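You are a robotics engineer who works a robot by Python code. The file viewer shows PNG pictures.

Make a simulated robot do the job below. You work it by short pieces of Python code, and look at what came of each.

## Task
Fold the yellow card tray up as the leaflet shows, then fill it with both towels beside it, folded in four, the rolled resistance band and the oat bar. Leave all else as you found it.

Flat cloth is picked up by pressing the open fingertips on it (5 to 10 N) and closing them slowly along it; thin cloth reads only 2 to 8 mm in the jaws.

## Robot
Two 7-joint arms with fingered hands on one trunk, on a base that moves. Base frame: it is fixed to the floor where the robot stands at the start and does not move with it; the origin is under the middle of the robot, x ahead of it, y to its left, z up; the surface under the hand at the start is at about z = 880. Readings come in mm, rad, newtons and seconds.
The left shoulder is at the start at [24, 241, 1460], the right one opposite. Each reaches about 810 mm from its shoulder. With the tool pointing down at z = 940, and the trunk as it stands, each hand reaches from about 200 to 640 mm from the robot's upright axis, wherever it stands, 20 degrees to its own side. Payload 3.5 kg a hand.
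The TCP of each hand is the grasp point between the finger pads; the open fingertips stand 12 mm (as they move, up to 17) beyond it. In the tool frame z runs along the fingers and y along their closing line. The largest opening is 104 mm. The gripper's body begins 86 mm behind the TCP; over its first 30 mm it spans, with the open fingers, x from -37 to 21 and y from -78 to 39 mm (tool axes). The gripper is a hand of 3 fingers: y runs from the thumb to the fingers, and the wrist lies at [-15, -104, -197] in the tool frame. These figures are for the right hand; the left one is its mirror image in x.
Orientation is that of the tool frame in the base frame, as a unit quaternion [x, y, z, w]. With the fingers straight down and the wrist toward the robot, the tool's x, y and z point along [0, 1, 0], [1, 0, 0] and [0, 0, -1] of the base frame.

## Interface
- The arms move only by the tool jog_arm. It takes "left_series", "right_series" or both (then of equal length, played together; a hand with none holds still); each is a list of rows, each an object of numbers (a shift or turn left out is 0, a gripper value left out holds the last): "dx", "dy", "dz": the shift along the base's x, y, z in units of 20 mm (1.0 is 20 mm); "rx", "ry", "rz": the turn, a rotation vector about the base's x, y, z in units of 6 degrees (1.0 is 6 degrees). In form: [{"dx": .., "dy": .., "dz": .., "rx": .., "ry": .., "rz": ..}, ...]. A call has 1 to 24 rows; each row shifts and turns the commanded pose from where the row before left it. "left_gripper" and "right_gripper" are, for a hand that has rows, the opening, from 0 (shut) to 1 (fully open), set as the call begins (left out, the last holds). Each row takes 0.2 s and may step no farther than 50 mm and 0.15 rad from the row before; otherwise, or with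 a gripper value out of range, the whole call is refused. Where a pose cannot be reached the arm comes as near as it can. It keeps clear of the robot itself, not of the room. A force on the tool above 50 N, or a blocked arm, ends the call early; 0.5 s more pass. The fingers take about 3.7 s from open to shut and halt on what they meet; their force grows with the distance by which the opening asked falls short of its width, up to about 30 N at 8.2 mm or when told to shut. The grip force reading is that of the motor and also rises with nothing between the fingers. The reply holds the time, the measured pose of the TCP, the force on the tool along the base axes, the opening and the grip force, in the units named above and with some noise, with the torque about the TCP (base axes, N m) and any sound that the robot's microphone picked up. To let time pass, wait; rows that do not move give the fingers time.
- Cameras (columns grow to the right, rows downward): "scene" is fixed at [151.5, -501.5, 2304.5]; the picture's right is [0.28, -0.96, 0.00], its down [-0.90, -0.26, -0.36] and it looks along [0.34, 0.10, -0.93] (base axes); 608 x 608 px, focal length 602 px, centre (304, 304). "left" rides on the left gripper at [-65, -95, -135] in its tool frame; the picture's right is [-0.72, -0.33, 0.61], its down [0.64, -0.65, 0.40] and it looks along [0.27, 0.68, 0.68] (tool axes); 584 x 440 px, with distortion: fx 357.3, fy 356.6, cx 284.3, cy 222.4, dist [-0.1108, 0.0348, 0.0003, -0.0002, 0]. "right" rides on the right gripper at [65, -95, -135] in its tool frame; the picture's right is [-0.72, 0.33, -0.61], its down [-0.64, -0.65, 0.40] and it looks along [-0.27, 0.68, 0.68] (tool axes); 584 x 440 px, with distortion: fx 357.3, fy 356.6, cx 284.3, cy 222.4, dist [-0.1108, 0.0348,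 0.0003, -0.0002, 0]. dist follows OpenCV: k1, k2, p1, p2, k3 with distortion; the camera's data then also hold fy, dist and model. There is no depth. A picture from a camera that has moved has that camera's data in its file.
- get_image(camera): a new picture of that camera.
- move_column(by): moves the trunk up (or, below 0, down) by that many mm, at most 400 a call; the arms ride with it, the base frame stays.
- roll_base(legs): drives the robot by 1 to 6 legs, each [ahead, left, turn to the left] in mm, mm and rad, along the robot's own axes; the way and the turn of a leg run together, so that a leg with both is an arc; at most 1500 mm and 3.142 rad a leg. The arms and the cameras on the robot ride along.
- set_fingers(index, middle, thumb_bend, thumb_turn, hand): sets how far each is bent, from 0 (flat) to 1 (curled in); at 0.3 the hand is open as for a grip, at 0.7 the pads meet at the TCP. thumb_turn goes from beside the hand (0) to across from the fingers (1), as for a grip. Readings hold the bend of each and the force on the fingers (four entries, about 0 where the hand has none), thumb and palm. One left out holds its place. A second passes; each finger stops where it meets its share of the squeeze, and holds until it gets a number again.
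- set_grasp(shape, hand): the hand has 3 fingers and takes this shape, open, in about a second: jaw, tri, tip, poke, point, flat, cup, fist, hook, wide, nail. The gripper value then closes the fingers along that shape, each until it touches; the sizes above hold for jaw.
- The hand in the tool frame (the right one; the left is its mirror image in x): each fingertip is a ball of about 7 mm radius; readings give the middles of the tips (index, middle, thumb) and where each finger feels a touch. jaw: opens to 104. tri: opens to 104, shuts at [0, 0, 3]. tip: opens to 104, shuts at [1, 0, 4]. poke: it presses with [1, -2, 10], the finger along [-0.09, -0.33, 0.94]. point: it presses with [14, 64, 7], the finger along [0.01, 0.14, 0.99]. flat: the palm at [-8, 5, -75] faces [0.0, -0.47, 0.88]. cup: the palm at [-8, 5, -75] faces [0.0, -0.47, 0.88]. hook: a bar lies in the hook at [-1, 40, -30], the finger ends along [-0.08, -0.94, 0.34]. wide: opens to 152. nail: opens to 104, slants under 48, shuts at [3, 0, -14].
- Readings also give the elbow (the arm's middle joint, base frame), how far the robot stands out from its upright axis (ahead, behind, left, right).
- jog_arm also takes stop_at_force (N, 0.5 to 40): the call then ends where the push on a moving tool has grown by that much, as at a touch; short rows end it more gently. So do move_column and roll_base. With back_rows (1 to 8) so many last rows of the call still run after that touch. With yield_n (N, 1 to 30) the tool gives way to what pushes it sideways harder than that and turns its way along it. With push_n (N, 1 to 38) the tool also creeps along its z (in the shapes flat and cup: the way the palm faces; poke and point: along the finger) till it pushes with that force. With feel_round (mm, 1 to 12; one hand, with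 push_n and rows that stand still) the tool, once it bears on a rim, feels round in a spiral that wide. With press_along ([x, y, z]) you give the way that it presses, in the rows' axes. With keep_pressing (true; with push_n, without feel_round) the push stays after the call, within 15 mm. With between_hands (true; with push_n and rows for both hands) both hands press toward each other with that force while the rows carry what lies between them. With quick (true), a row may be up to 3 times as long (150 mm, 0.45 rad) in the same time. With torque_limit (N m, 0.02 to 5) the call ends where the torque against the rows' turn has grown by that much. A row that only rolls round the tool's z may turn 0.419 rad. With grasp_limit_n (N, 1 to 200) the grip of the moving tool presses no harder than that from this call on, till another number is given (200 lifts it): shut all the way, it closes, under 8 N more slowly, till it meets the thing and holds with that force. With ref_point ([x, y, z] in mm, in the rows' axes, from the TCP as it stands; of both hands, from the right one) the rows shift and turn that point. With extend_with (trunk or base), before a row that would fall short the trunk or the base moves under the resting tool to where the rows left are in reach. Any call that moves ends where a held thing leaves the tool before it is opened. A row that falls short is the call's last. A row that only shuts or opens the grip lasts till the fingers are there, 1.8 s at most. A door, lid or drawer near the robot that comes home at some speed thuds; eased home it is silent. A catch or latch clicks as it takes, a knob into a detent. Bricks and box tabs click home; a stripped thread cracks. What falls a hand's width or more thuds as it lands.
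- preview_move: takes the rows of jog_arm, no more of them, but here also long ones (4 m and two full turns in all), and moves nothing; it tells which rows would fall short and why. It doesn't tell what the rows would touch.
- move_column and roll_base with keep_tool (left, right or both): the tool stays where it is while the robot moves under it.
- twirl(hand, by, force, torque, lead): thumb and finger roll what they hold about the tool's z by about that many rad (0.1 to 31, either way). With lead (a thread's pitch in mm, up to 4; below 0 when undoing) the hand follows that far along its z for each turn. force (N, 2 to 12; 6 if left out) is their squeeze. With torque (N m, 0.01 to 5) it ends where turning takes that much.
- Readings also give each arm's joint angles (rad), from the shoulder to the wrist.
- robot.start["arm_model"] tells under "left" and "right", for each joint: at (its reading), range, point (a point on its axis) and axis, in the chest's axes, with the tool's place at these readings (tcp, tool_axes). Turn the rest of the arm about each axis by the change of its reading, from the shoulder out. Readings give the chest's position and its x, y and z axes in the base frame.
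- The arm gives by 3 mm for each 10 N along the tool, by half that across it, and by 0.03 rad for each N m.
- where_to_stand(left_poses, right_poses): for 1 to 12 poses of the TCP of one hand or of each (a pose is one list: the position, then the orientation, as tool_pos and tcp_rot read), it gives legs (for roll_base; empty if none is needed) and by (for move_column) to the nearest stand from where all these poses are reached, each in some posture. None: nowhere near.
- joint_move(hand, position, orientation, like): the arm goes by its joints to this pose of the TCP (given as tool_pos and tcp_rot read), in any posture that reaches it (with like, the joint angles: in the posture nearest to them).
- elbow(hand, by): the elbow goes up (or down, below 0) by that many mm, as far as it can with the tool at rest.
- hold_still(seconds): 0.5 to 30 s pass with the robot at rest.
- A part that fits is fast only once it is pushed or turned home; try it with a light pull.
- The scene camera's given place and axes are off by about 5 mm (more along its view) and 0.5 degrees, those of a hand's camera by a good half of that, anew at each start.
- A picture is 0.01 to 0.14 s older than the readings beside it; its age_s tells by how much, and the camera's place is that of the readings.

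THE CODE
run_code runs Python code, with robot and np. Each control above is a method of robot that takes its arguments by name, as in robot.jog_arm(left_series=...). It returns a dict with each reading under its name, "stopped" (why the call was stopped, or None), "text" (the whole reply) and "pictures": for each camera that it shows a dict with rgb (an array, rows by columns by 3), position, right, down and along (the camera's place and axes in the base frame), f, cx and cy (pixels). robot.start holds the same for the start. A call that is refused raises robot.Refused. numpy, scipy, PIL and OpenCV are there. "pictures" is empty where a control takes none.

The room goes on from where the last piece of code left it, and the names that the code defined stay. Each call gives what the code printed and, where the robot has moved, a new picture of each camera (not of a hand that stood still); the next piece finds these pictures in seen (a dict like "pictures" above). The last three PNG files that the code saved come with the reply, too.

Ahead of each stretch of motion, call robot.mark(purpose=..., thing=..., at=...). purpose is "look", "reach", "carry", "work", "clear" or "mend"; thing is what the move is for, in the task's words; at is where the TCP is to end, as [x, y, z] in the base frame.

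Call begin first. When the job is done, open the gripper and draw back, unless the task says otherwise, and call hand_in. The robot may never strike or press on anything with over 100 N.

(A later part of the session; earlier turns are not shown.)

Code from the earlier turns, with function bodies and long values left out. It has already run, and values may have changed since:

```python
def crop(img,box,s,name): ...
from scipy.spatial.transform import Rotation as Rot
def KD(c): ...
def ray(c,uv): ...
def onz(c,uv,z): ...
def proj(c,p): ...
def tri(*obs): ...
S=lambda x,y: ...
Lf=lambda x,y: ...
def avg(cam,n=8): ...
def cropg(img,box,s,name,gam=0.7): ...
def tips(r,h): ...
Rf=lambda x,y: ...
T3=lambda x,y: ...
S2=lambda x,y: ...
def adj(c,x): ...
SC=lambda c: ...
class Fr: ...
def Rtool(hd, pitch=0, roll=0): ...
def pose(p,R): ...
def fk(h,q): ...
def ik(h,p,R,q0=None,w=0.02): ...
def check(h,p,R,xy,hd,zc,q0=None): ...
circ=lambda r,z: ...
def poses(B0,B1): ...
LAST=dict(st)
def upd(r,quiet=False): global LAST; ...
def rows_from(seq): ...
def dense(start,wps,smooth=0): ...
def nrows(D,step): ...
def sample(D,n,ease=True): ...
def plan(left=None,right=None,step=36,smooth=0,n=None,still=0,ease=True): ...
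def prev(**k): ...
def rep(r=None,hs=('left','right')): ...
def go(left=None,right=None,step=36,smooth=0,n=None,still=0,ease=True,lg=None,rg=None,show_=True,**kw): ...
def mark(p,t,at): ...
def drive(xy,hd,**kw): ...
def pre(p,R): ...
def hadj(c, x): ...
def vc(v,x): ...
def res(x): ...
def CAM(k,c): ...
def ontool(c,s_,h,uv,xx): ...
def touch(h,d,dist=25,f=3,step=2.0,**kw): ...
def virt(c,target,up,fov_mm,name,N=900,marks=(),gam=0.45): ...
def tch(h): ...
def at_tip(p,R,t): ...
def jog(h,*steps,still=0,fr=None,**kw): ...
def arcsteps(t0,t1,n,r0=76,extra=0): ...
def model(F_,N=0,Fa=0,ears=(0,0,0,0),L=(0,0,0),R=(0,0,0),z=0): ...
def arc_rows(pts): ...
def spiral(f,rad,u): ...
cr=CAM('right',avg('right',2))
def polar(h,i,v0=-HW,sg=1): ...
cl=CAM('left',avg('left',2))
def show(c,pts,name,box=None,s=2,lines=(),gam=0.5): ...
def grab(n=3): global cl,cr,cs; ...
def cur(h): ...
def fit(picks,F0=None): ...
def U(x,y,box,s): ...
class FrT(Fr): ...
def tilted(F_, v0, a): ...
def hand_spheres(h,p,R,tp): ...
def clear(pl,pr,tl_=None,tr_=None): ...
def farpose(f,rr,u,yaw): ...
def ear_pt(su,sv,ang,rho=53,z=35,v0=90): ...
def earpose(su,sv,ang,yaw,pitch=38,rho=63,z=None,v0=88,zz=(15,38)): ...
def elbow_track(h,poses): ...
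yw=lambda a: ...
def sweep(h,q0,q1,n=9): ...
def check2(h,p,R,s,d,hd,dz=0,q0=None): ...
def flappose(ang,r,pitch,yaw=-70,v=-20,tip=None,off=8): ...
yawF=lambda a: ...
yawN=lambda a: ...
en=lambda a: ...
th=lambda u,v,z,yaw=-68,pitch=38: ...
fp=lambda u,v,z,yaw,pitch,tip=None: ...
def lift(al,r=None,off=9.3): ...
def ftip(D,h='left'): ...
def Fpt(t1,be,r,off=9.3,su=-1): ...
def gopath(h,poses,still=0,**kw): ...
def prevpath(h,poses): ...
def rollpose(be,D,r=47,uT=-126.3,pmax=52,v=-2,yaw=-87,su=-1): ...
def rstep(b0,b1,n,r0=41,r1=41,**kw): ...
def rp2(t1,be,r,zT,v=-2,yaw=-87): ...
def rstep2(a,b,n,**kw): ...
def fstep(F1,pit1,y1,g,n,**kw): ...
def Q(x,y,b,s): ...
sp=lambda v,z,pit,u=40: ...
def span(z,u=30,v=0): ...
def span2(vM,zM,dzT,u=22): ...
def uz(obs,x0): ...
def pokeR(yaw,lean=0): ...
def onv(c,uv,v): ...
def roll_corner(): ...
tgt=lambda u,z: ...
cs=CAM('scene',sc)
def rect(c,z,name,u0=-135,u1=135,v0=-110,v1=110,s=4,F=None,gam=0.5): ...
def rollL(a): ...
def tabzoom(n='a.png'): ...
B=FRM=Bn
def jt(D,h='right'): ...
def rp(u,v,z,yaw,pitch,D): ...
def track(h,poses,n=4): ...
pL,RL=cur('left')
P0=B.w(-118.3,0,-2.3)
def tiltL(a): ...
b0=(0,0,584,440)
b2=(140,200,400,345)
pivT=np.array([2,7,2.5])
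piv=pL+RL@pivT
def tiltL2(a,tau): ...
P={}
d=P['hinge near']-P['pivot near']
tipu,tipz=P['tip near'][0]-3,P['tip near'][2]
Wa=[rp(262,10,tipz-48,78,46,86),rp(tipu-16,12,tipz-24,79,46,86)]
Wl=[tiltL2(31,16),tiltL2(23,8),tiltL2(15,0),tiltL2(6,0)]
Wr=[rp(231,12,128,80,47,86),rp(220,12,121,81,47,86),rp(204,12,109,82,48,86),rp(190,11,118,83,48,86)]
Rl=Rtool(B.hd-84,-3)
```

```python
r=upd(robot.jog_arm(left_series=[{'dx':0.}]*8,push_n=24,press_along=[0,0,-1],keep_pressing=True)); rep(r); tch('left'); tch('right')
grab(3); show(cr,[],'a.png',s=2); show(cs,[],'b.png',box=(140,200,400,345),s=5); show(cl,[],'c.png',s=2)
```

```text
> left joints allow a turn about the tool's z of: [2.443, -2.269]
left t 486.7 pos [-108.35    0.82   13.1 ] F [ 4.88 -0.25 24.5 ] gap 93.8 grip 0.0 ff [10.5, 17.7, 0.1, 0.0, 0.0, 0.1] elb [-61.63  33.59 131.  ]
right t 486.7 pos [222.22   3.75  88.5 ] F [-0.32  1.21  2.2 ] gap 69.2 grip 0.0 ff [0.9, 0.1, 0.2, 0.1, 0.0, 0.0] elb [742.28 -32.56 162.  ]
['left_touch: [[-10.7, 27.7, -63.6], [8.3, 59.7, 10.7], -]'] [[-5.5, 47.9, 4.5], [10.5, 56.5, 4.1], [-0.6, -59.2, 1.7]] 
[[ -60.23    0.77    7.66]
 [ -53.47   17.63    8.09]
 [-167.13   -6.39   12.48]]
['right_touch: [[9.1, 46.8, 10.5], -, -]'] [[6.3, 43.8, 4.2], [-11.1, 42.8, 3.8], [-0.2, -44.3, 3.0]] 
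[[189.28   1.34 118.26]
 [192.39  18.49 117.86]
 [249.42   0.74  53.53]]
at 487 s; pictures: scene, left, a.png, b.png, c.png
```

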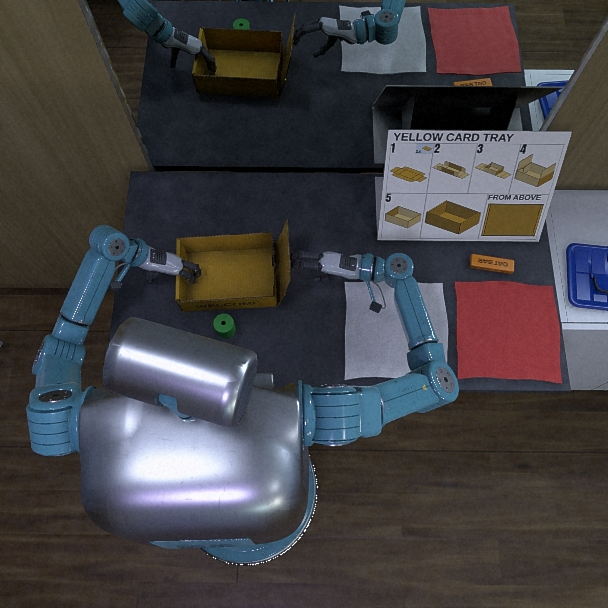

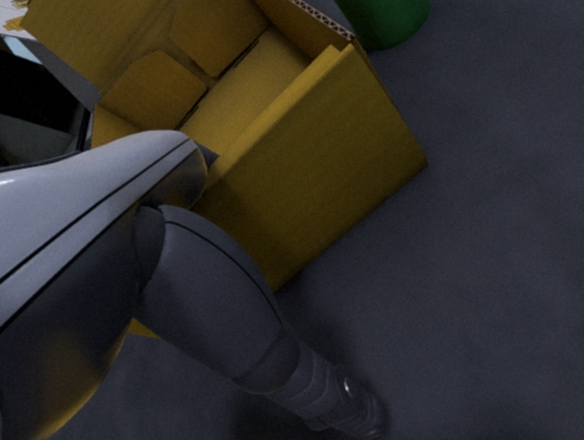

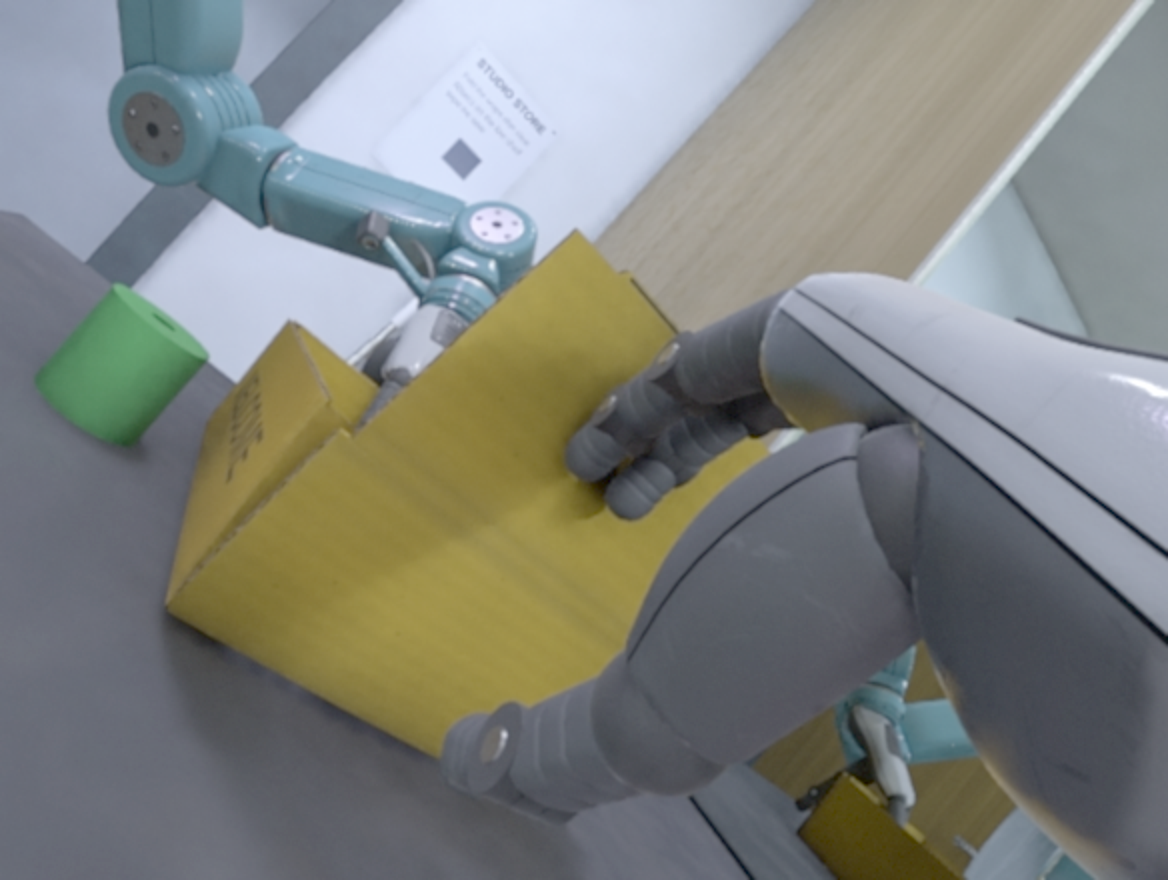

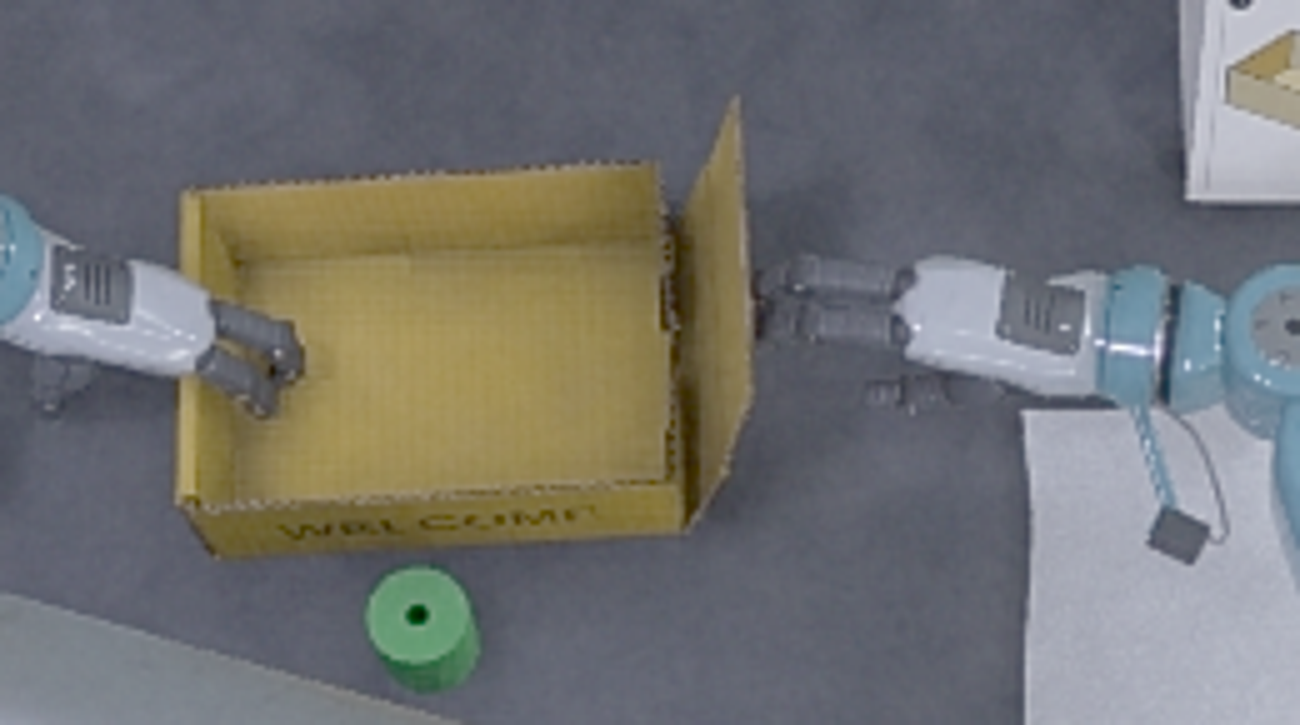

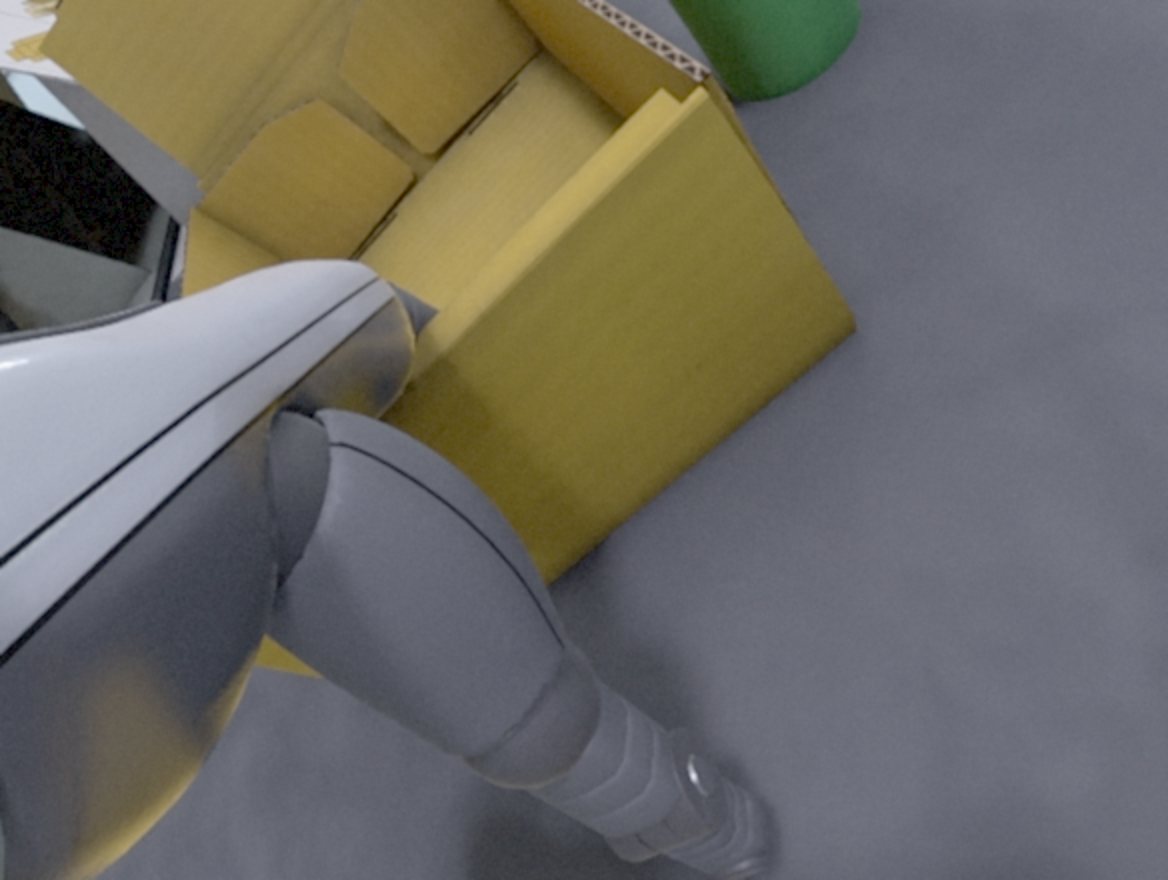

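```python
Bn=fit([(cl,(-118.3,-84,-1.2),Q(856,329,b0,2),1),(cl,(-118.3,-84.2,78.3),Q(706,94,b0,2),0.5),(cr,(117.5,-84,-1.5),Q(167,607,b0,2),1),
 (cs,(-118.3,84.2,78.3),Q(182,188,b2,5),1.5),(cs,(-118.3,-84.2,78.3),Q(177,504,b2,5),1.5),(cs,(-117.5,-84,-1.5),Q(217,558,b2,5),1.5),(cs,(117.5,-84,-1.5),Q(687,533,b2,5),1.5)])
B=FRM=Bn
x,e=tri((cs,Q(665,481,b2,5)),(cr,Q(331,400,b0,2))); print('near wall top right',B.l(x),e)
x,e=tri((cs,Q(657,163,b2,5)),(cl,Q(191,209,b0,2))); print('far wall top right',B.l(x),e)
x,e=tri((cs,Q(750,403,b2,5)),(cr,Q(577,229,b0,2))); print('flap tip near',B.l(x),e)
x,e=tri((cs,Q(738,96,b2,5)),(cl,Q(42,52,b0,2))); print('flap tip far',B.l(x),e)
tch('right'); tch('left')
im=rect(cs,75,'c.png',-135,175)
show(cl,[],'b.png',box=(60,0,380,170),s=4,lines=model(B,89,89,(90,90,90,90),L=(90,90,90),R=(76,0,0)))
```

```text
fit [285.64 282.6    0.  ] 19.84 res [ 2.1   1.23 -1.75 -0.03 -1.84  3.19  0.45 -0.29  1.3   0.22 -0.87  0.77 -1.11 -0.44]
near wall top right [111.85 -87.33  80.16] [0.67 0.67]
far wall top right [116.17  80.39  81.42] [0.09 0.09]
flap tip near [155.   -81.05 159.3 ] [2.49 2.49]
flap tip far [157.78  72.32 159.68] [0.47 0.47]
['right_touch: [[9.1, 46.8, 10.5], -, -]'] [[6.3, 43.8, 4.2], [-11.1, 42.8, 3.8], [-0.2, -44.3, 3.0]] 
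[[158.05 -32.74 118.26]
 [162.99 -16.03 117.86]
 [217.76 -39.87  53.53]]
['left_touch: [[-10.7, 27.7, -63.6], [8.3, 59.7, 10.7], -]'] [[-5.5, 47.9, 4.5], [10.5, 56.5, 4.1], [-0.6, -59.2, 1.7]] 
[[ -90.05   -6.23    7.66]
 [ -81.5     9.79    8.09]
 [-197.1    -1.75   12.48]]
at 487 s; pictures: c.png, b.png
```

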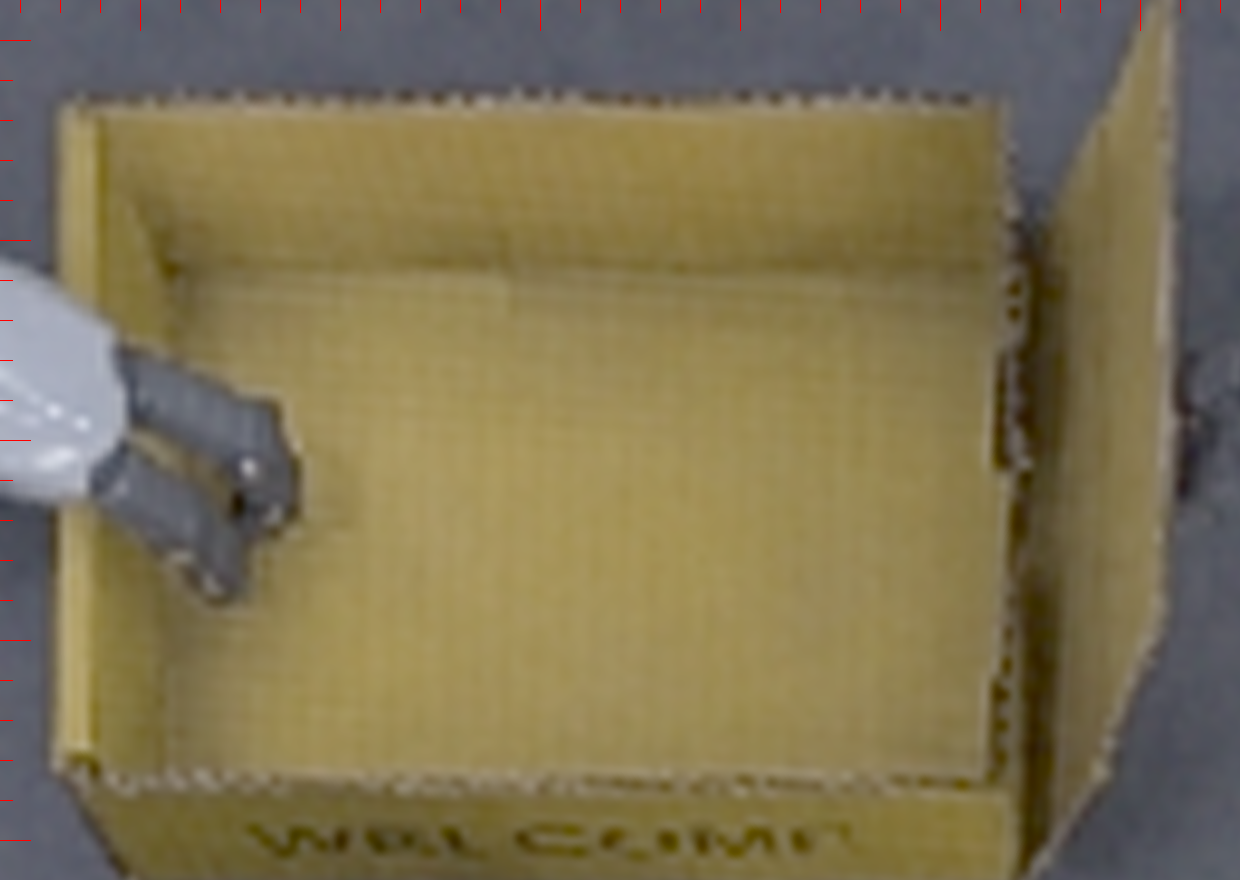

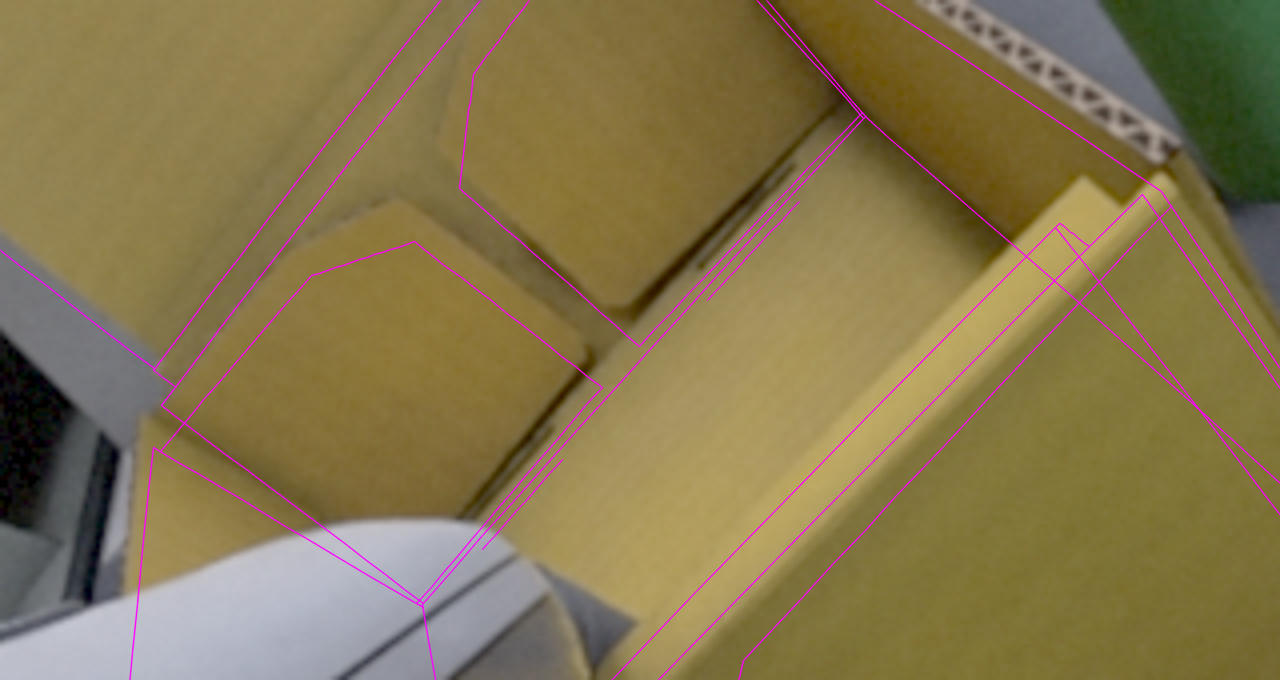

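```python
p,R=cur('left'); tipL=np.array([3,54,4.5]); c=p+R@tipL
rows=rows_from([(p,R)]+[at_tip(c,Rot.from_rotvec(B.v*np.radians(a)).as_matrix()@R,tipL) for a in (2,5,8,10)])+[{'dx':0.}]*3
r=upd(robot.jog_arm(left_series=rows,push_n=22,press_along=[0,0,-1],keep_pressing=True)); rep(r,['left']); tch('left')
def fr_(be,r_,D,pitch,v=0,yaw=87,t1=90): 
    u,z=Fpt(t1,be,r_,su=1); z-=1.15; print(be,'F',round(u,1),round(z,1),'T',round(u+D*np.cos(np.radians(pitch)),1),round(z-D*np.sin(np.radians(pitch)),1)); return rp(u,v,z,yaw,pitch,D)
W=[rp(143,-13,126,80,47,86),fr_(0,46,86,46,-4,84),fr_(25,48,86,42,0,86),fr_(50,50,86,37),fr_(72,52,86,32)]
mark('work','yellow card tray: roll right end wall over the ears',W[-1][0])
r=go(right=W,smooth=2,n=14,still=1,stop_at_force=None) if False else go(right=W,smooth=2,n=14,still=1); tch('right'); rep(r,['left'])
grab(3); show(cr,[],'a.png',s=2); show(cs,[],'b.png',box=(140,200,400,345),s=5); show(cl,[],'c.png',s=2)
```

```text
> left joints allow a turn about the tool's z of: [2.443, -2.443]
left t 490.8 pos [-138.12   -0.44   22.  ] F [-2.58 -1.83 23.6 ] gap 98.6 grip 0.0 ff [0.0, 23.3, 0.0, 0.0, 0.0, 0.0] elb [-53.23  51.99 142.  ]
['left_touch: [-, [7.4, 63.0, 11.0], -]'] [[-5.7, 58.2, 3.3], [11.2, 59.9, 3.9], [-0.6, -59.2, 1.7]] 
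[[ -81.33   -5.98    8.8 ]
 [ -79.75   10.93    8.15]
 [-196.75   -1.14   30.36]]
0 F 126.5 129.4 T 186.2 67.5
25 F 104.0 130.6 T 167.9 73.1
50 F 82.3 122.0 T 151.0 70.3
72 F 67.0 107.1 T 140.0 61.5
  > right joints allow a turn about the tool's z of: [0.698, -2.094]
right t 494.2 pos [104.99  -4.9   88.2 ] F [0.44 1.22 3.4 ] gap 69.7 grip 0.3 ff [0.0, 2.0, 0.0, 0.0, 0.0, 0.1] elb [701.7   50.86 179.  ]
['right_touch: [-, [-7.0, 42.6, 11.9], -]'] [[5.1, 42.8, 3.8], [-11.2, 43.6, 4.4], [-0.2, -44.3, 3.0]] 
[[ 66.52  -7.92 107.77]
 [ 66.39   8.4  107.67]
 [140.86  -6.66  62.08]]
  > right joints allow a turn about the tool's z of: [0.698, -2.094]
left t 494.2 pos [-137.31   -0.84   22.3 ] F [ 0.41 -1.21 23.1 ] gap 98.6 grip 0.0 ff [0.1, 23.0, 0.0, 0.0, 0.0, 0.0] elb [-52.96  52.95 142.  ]
at 494 s; pictures: scene, right, left, a.png, b.png, c.png
```

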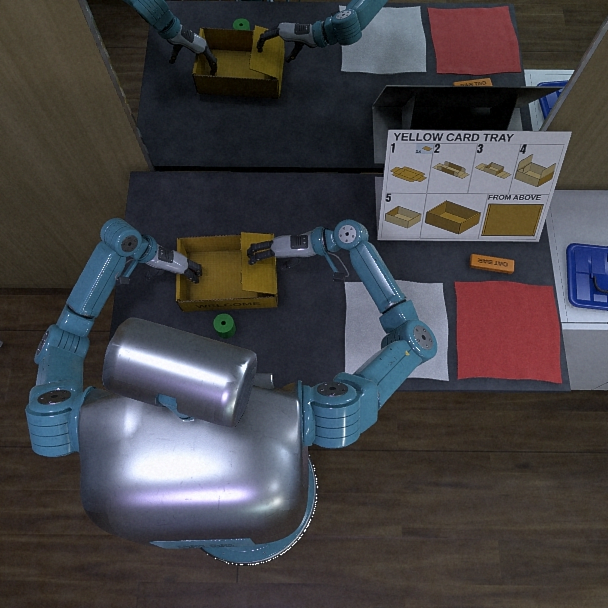

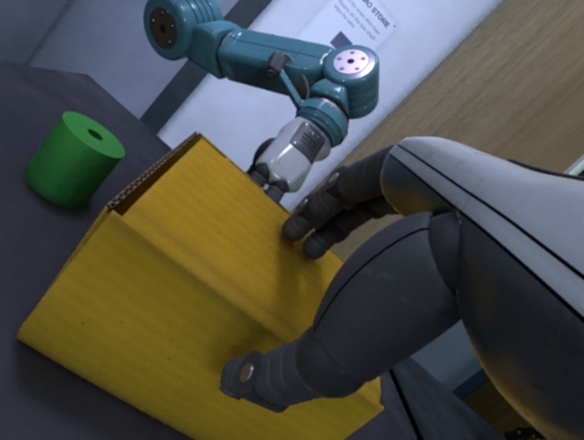

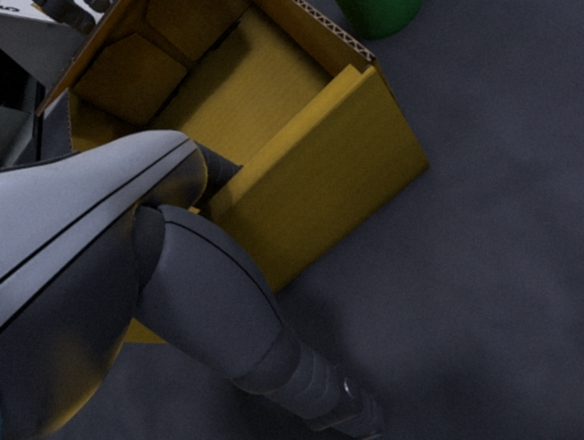

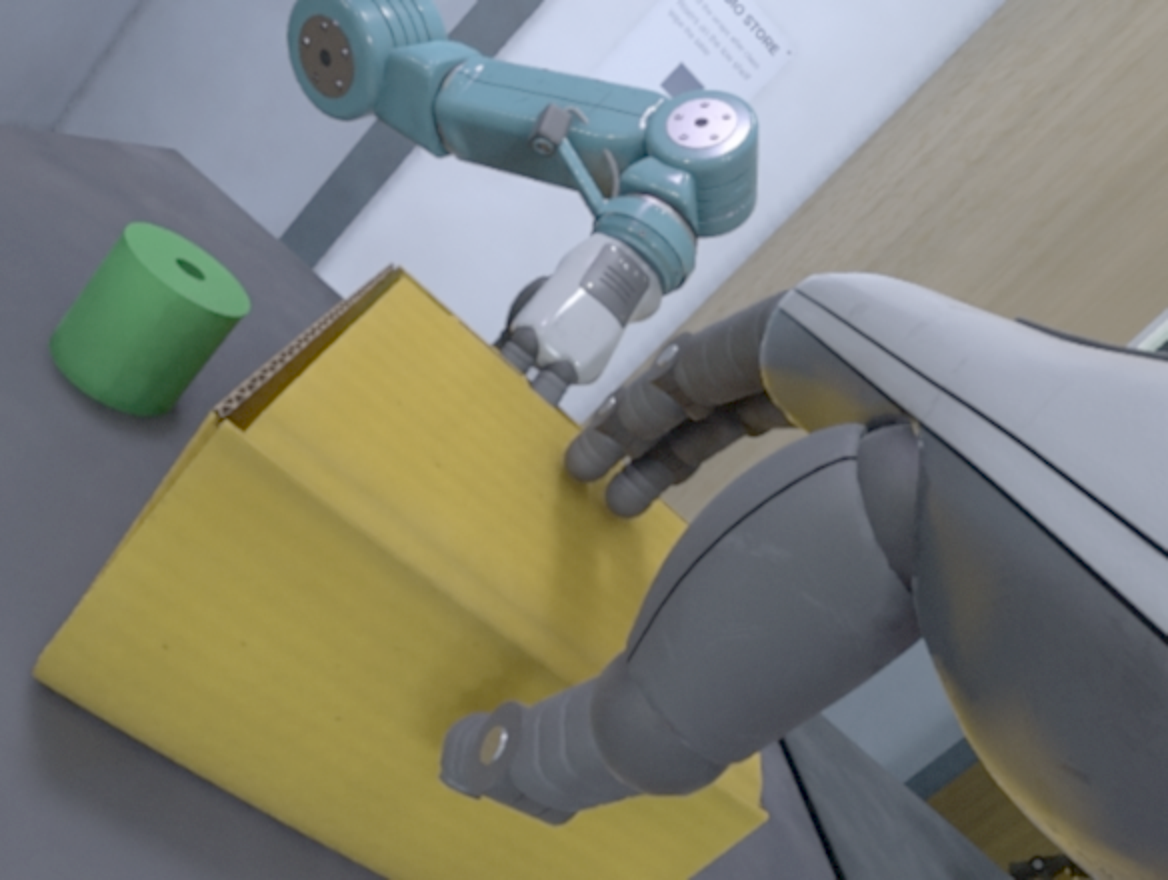

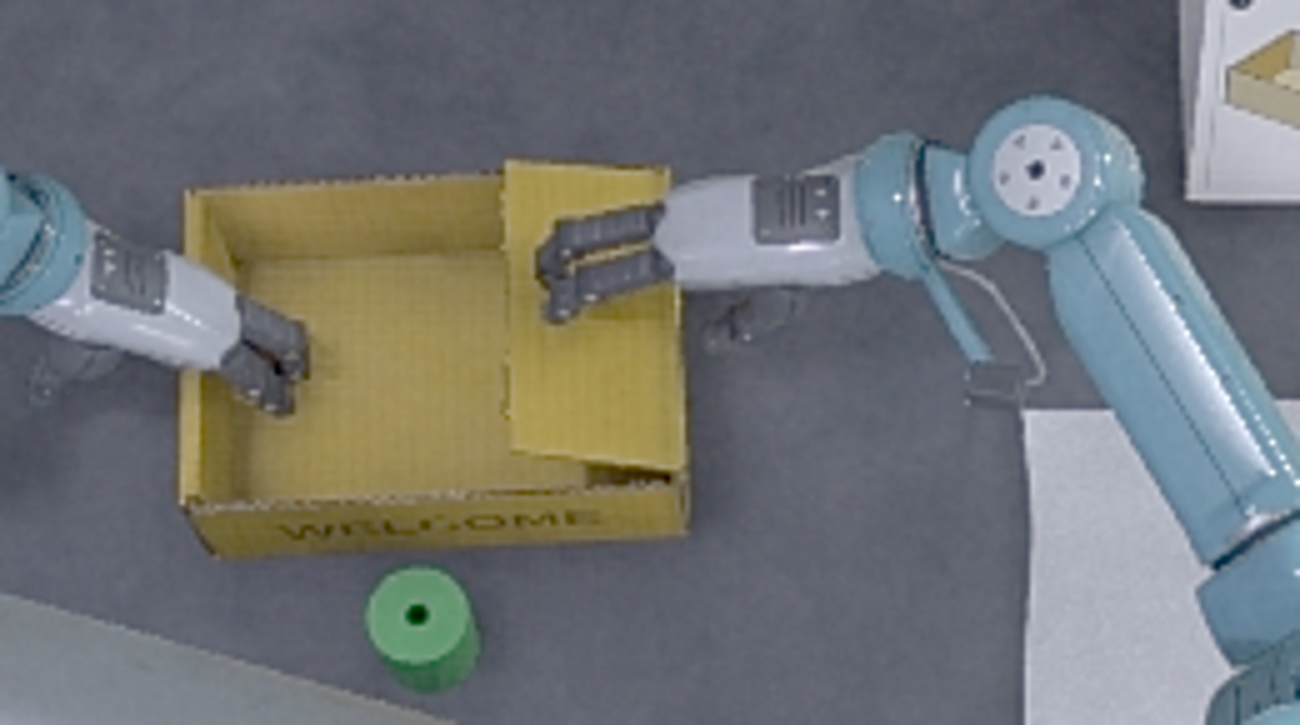

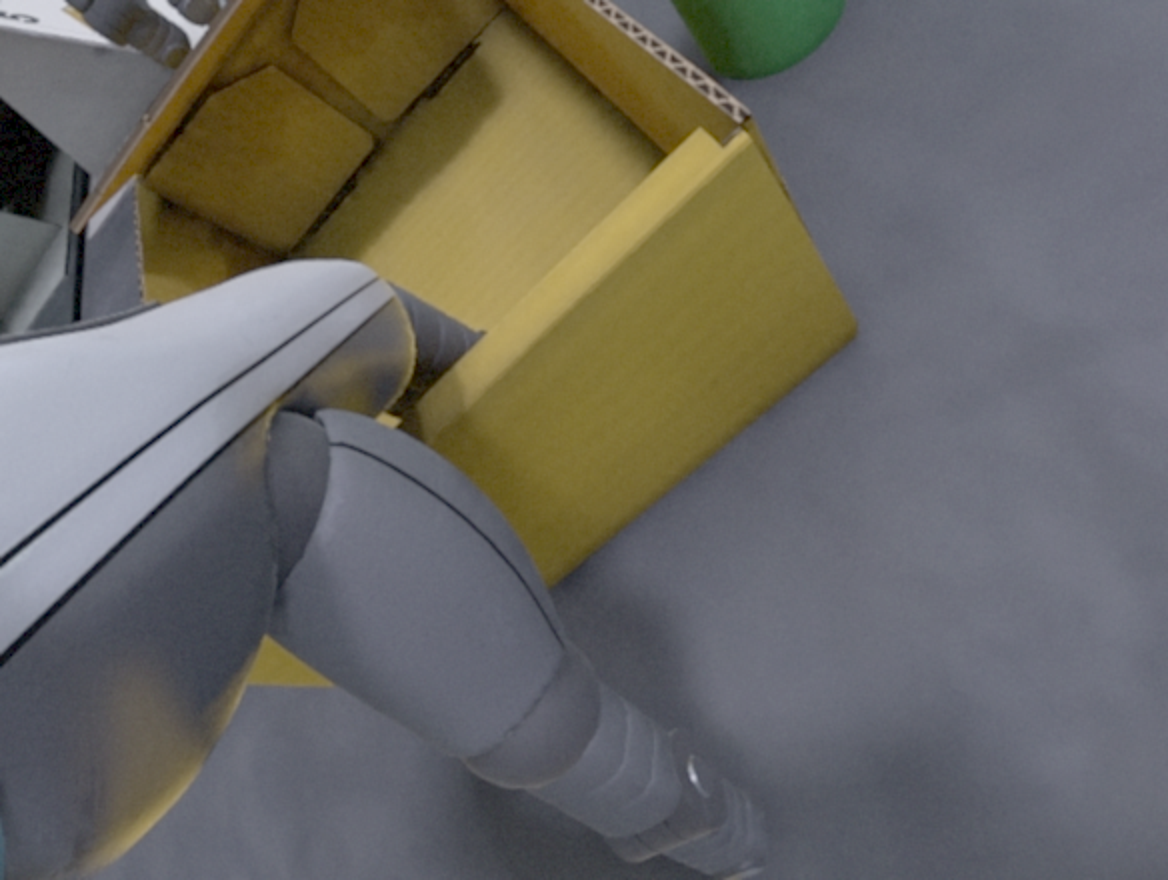

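```python
Bn=fit([(cl,(-118.3,-84,-1.2),Q(858,329,b0,2),0.4),(cr,(118.3,-84,-1.5),Q(34,676,b0,2),1),(cr,(118.3,-84.2,78.3),Q(226,421,b0,2),0.5),
 (cs,(-118.3,84.2,78.3),Q(185,189,b2,5),1.5),(cs,(-118.3,-84.2,78.3),Q(179,504,b2,5),1.5),(cs,(-117.5,-84,-1.5),Q(217,558,b2,5),1.5),(cs,(117.5,-84,-1.5),Q(688,535,b2,5),1.5)])
B=FRM=Bn
for nm,a,b in [('outer top near',(686,479),(226,421)),('outer top far',(668,167),(768,815)),('inner tip near',(512,449),(400,267))]:
    x,e=tri((cs,Q(*a,b2,5)),(cr,Q(*b,b0,2))); print(nm,B.l(x),e)
tch('right')
W=[fr_(88,52,80,30),fr_(102,52,74,28)]
r=go(right=W,smooth=2,n=5,still=1,rg=0.57,ease=False); tch('right')
```

```text
fit [288.53 281.76   0.  ] 19.64 res [-0.25 -0.29  0.51 -1.84  0.63  1.17  1.45 -0.36  2.31  0.48  0.66  1.03  0.15 -0.33]
outer top near [119.13 -85.41  79.04] [0.37 0.37]
outer top far [118.84  81.84  78.  ] [0.84 0.84]
inner tip near [ 39.42 -78.73 109.09] [1.26 1.26]
['right_touch: [-, [-7.0, 42.6, 11.9], -]'] [[5.1, 42.8, 3.8], [-11.2, 43.6, 4.4], [-0.2, -44.3, 3.0]] 
[[ 63.7   -6.67 107.77]
 [ 63.52   9.66 107.67]
 [138.04  -5.14  62.08]]
88 F 61.3 92.7 T 130.6 52.7
102 F 59.7 79.4 T 125.0 44.6
  > right joints allow a turn about the tool's z of: [3.491, -2.269]
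right t 495.9 pos [94.28 -4.2  67.  ] F [-0.15  0.48  3.3 ] gap 60.5 grip 0.2 ff [0.0, 1.8, 0.1, 0.1, 0.2, 0.1] elb [696.21  53.47 177.  ]
['right_touch: [-, [-13.5, 36.4, 12.2], -]'] [[5.6, 37.2, 3.7], [-10.9, 37.3, 4.2], [-0.6, -38.8, 3.0]] 
[[ 59.51  -7.94  81.35]
 [ 60.04   8.55  80.89]
 [127.03  -5.39  46.01]]
at 496 s; pictures: scene, right
```

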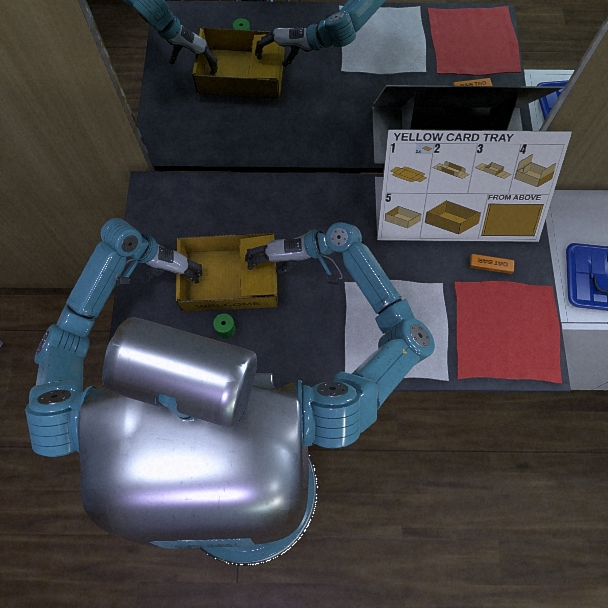

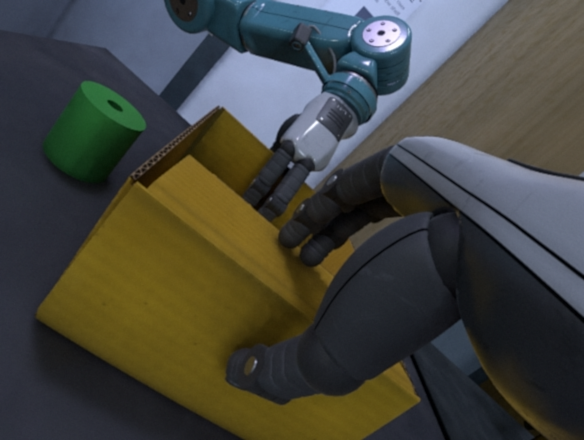

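```python
def opn(D): return (D-15)/104
for W,D in (([fr_(113,52,70,24),fr_(124,52,67,19)],67),([fr_(134,52,60,16),fr_(143,53,55,12)],55)):
    r=go(right=W,n=4,rg=opn(D),ease=False); tch('right')
    if max(LAST['right_finger forces'])>7 or r['stopped']: break
rep(r,['left'])
grab(3); show(cr,[],'a.png',s=2); show(cl,[],'c.png',s=2)
```

```text
113 F 60.6 68.9 T 124.6 40.4
124 F 63.5 58.7 T 126.9 36.9
134 F 67.7 50.2 T 125.4 33.7
143 F 72.1 42.5 T 125.9 31.0
  > right joints allow a turn about the tool's z of: [3.491, -2.269]
right t 497.2 pos [96.9  -4.29 54.7 ] F [0.8  0.46 5.9 ] gap 48.4 grip 3.0 ff [1.9, 1.3, 0.0, 0.0, 4.3, 0.0] elb [696.36  64.87 189.  ]
['right_touch: [[6.3, 25.4, 7.3], [-13.3, 30.1, 11.0], [0.1, -25.2, 3.9]]'] [[6.0, 29.7, 3.6], [-10.4, 31.5, 4.3], [0.4, -31.4, 2.3]] 
[[ 67.32  -8.65  60.78]
 [ 66.32   7.84  60.76]
 [125.84  -6.28  42.46]]
  > right joints allow a turn about the tool's z of: [2.269, -2.269]
right t 498.6 pos [100.17  -3.76  44.4 ] F [2.78 0.07 5.6 ] gap 36.7 grip 4.3 ff [2.2, 1.0, 0.1, 0.0, 4.9, 0.1] elb [691.83  74.49 195.  ]
['right_touch: [[6.4, 18.8, 6.9], [-10.9, 18.8, 7.3], [-0.5, -20.7, 4.0]]'] [[5.8, 23.7, 3.9], [-10.9, 25.0, 4.0], [-0.2, -25.8, 2.4]] 
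[[ 75.9   -8.25  45.49]
 [ 75.51   8.49  45.66]
 [124.89  -4.9   36.71]]
  > right joints allow a turn about the tool's z of: [2.269, -2.269]
left t 498.6 pos [-139.85   -0.09   21.6 ] F [ 1.02  0.17 20.6 ] gap 98.0 grip 0.1 ff [0.0, 21.1, 0.0, 0.0, 0.0, 0.0] elb [-52.96  52.95 141.  ]
at 499 s; pictures: scene, right, a.png, c.png
```

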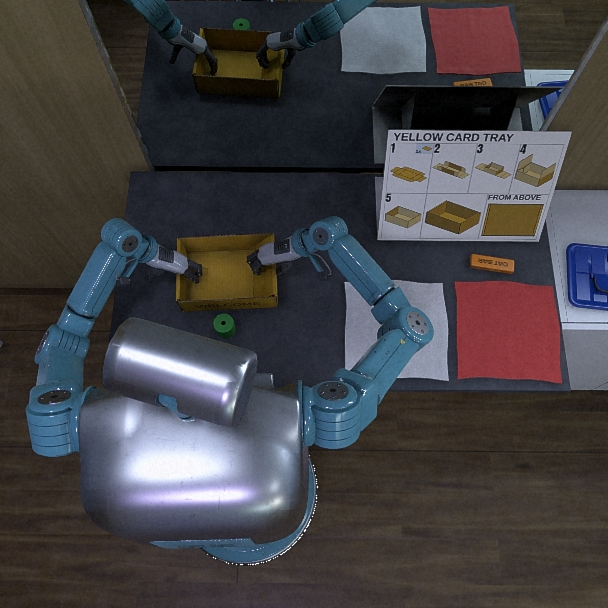

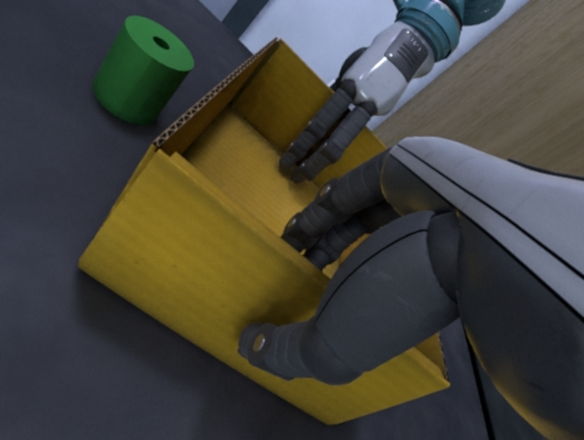

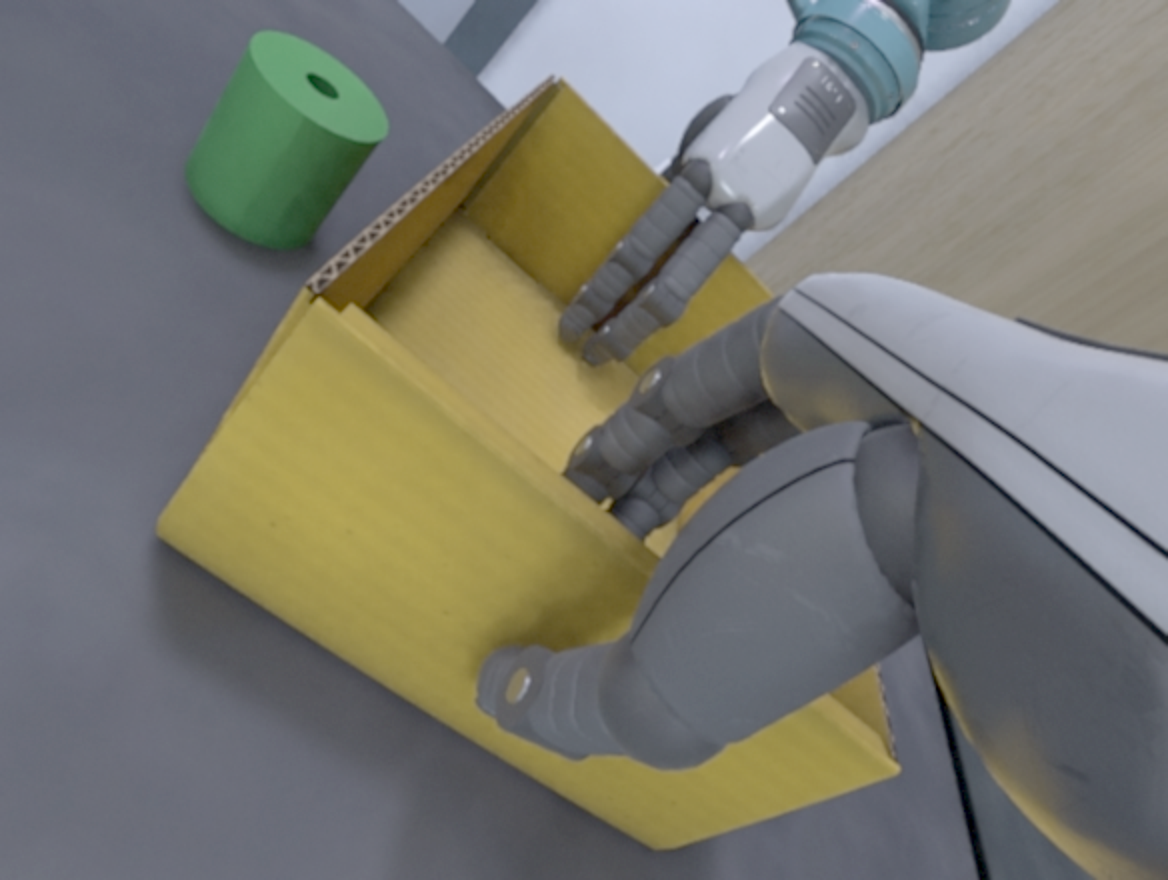

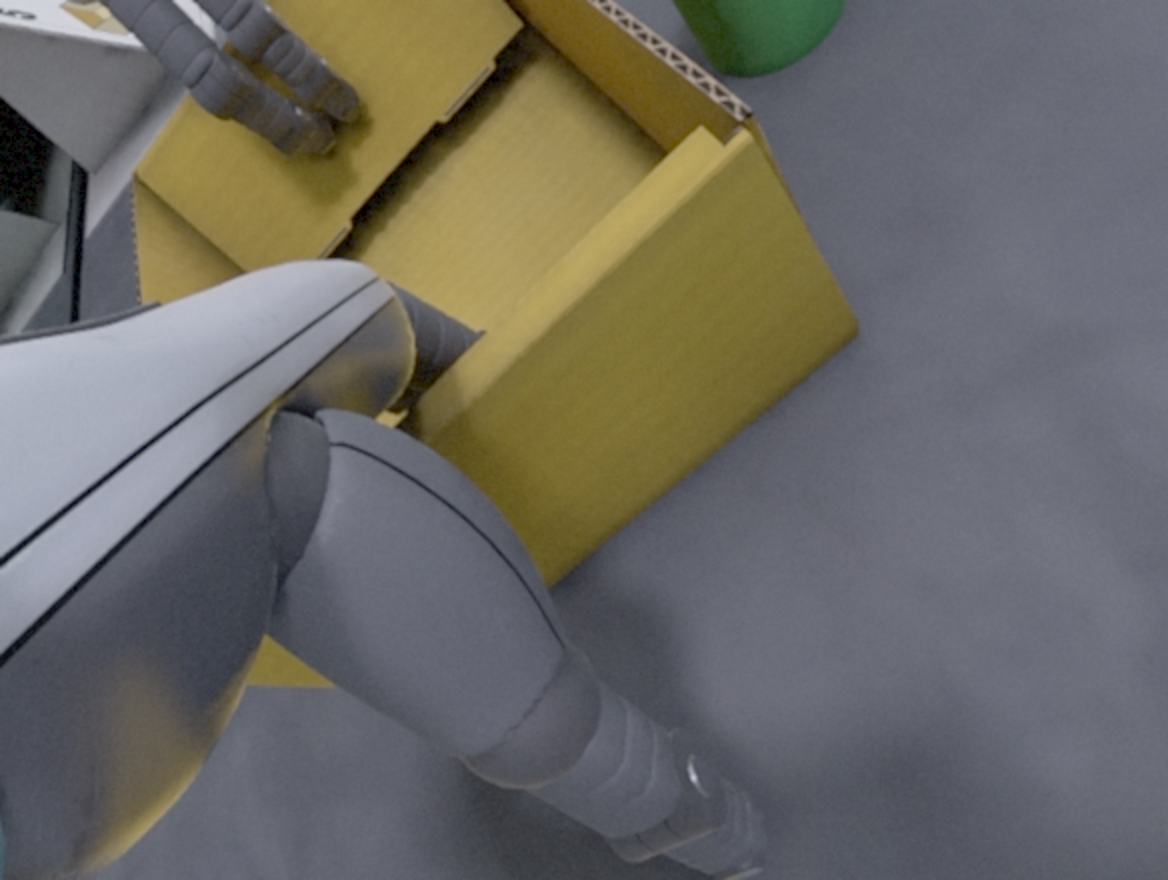

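```python
def tp_(D,pitch,zT,uT=125.6): return at_tip(B.w(uT,-4.5,zT),Rtool(B.hd+88,pitch),np.array([0,-D/2,2.5]))
for W,D in (([tp_(47,10,30),tp_(42,8,25)],43),([tp_(36,6,21),tp_(32,4,18)],33)):
    r=go(right=W,n=4,rg=opn(D),ease=False,grasp_limit_n=12); tch('right')
    if max(LAST['right_finger forces'])>9 or r['stopped']: break
rep(r,['left'])
grab(3); show(cr,[],'a.png',s=2); show(cl,[],'c.png',box=(60,0,300,150),s=5)
```

```text
> right joints allow a turn about the tool's z of: [2.269, -2.269]
right t 500.0 pos [107.1   -3.37  34.2 ] F [ 3.73 -0.27  6.5 ] gap 28.8 grip 7.6 ff [2.4, 0.0, 0.0, 0.1, 5.9, 0.1] elb [687.85  78.75 198.  ]
['right_touch: [[5.0, 11.6, 4.1], -, [-0.1, -12.8, 2.3]]'] [[5.9, 16.9, 3.0], [-11.1, 19.1, 2.8], [-0.2, -19.1, 1.9]] 
[[ 89.78  -8.74  33.57]
 [ 88.15   8.32  34.1 ]
 [125.75  -3.73  29.66]]
  > right joints allow a turn about the tool's z of: [2.269, -2.269]
right t 501.2 pos [107.03  -3.87  30.7 ] F [-0.18  0.7  16.1 ] gap 26.9 grip 11.8 ff [8.9, 4.4, 0.2, 0.0, 10.2, 0.1] elb [686.07  83.42 201.  ]
['right_touch: [[5.5, 13.2, 4.1], [-11.5, 12.8, 3.9], [0.1, -12.9, 2.4]]'] [[5.9, 16.9, 3.0], [-11.0, 17.2, 3.8], [-1.7, -17.4, 2.0]] 
[[ 89.73  -9.08  28.99]
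 [ 90.04   7.83  28.32]
 [124.28  -2.83  27.36]]
  > right joints allow a turn about the tool's z of: [2.269, -2.269]
left t 501.2 pos [-140.56   -0.58   21.9 ] F [ 0.5  -0.07 24.  ] gap 98.6 grip 0.0 ff [0.1, 24.1, 0.0, 0.0, 0.0, 0.0] elb [-53.23  51.99 141.  ]
at 501 s; pictures: scene, right, a.png, c.png
```

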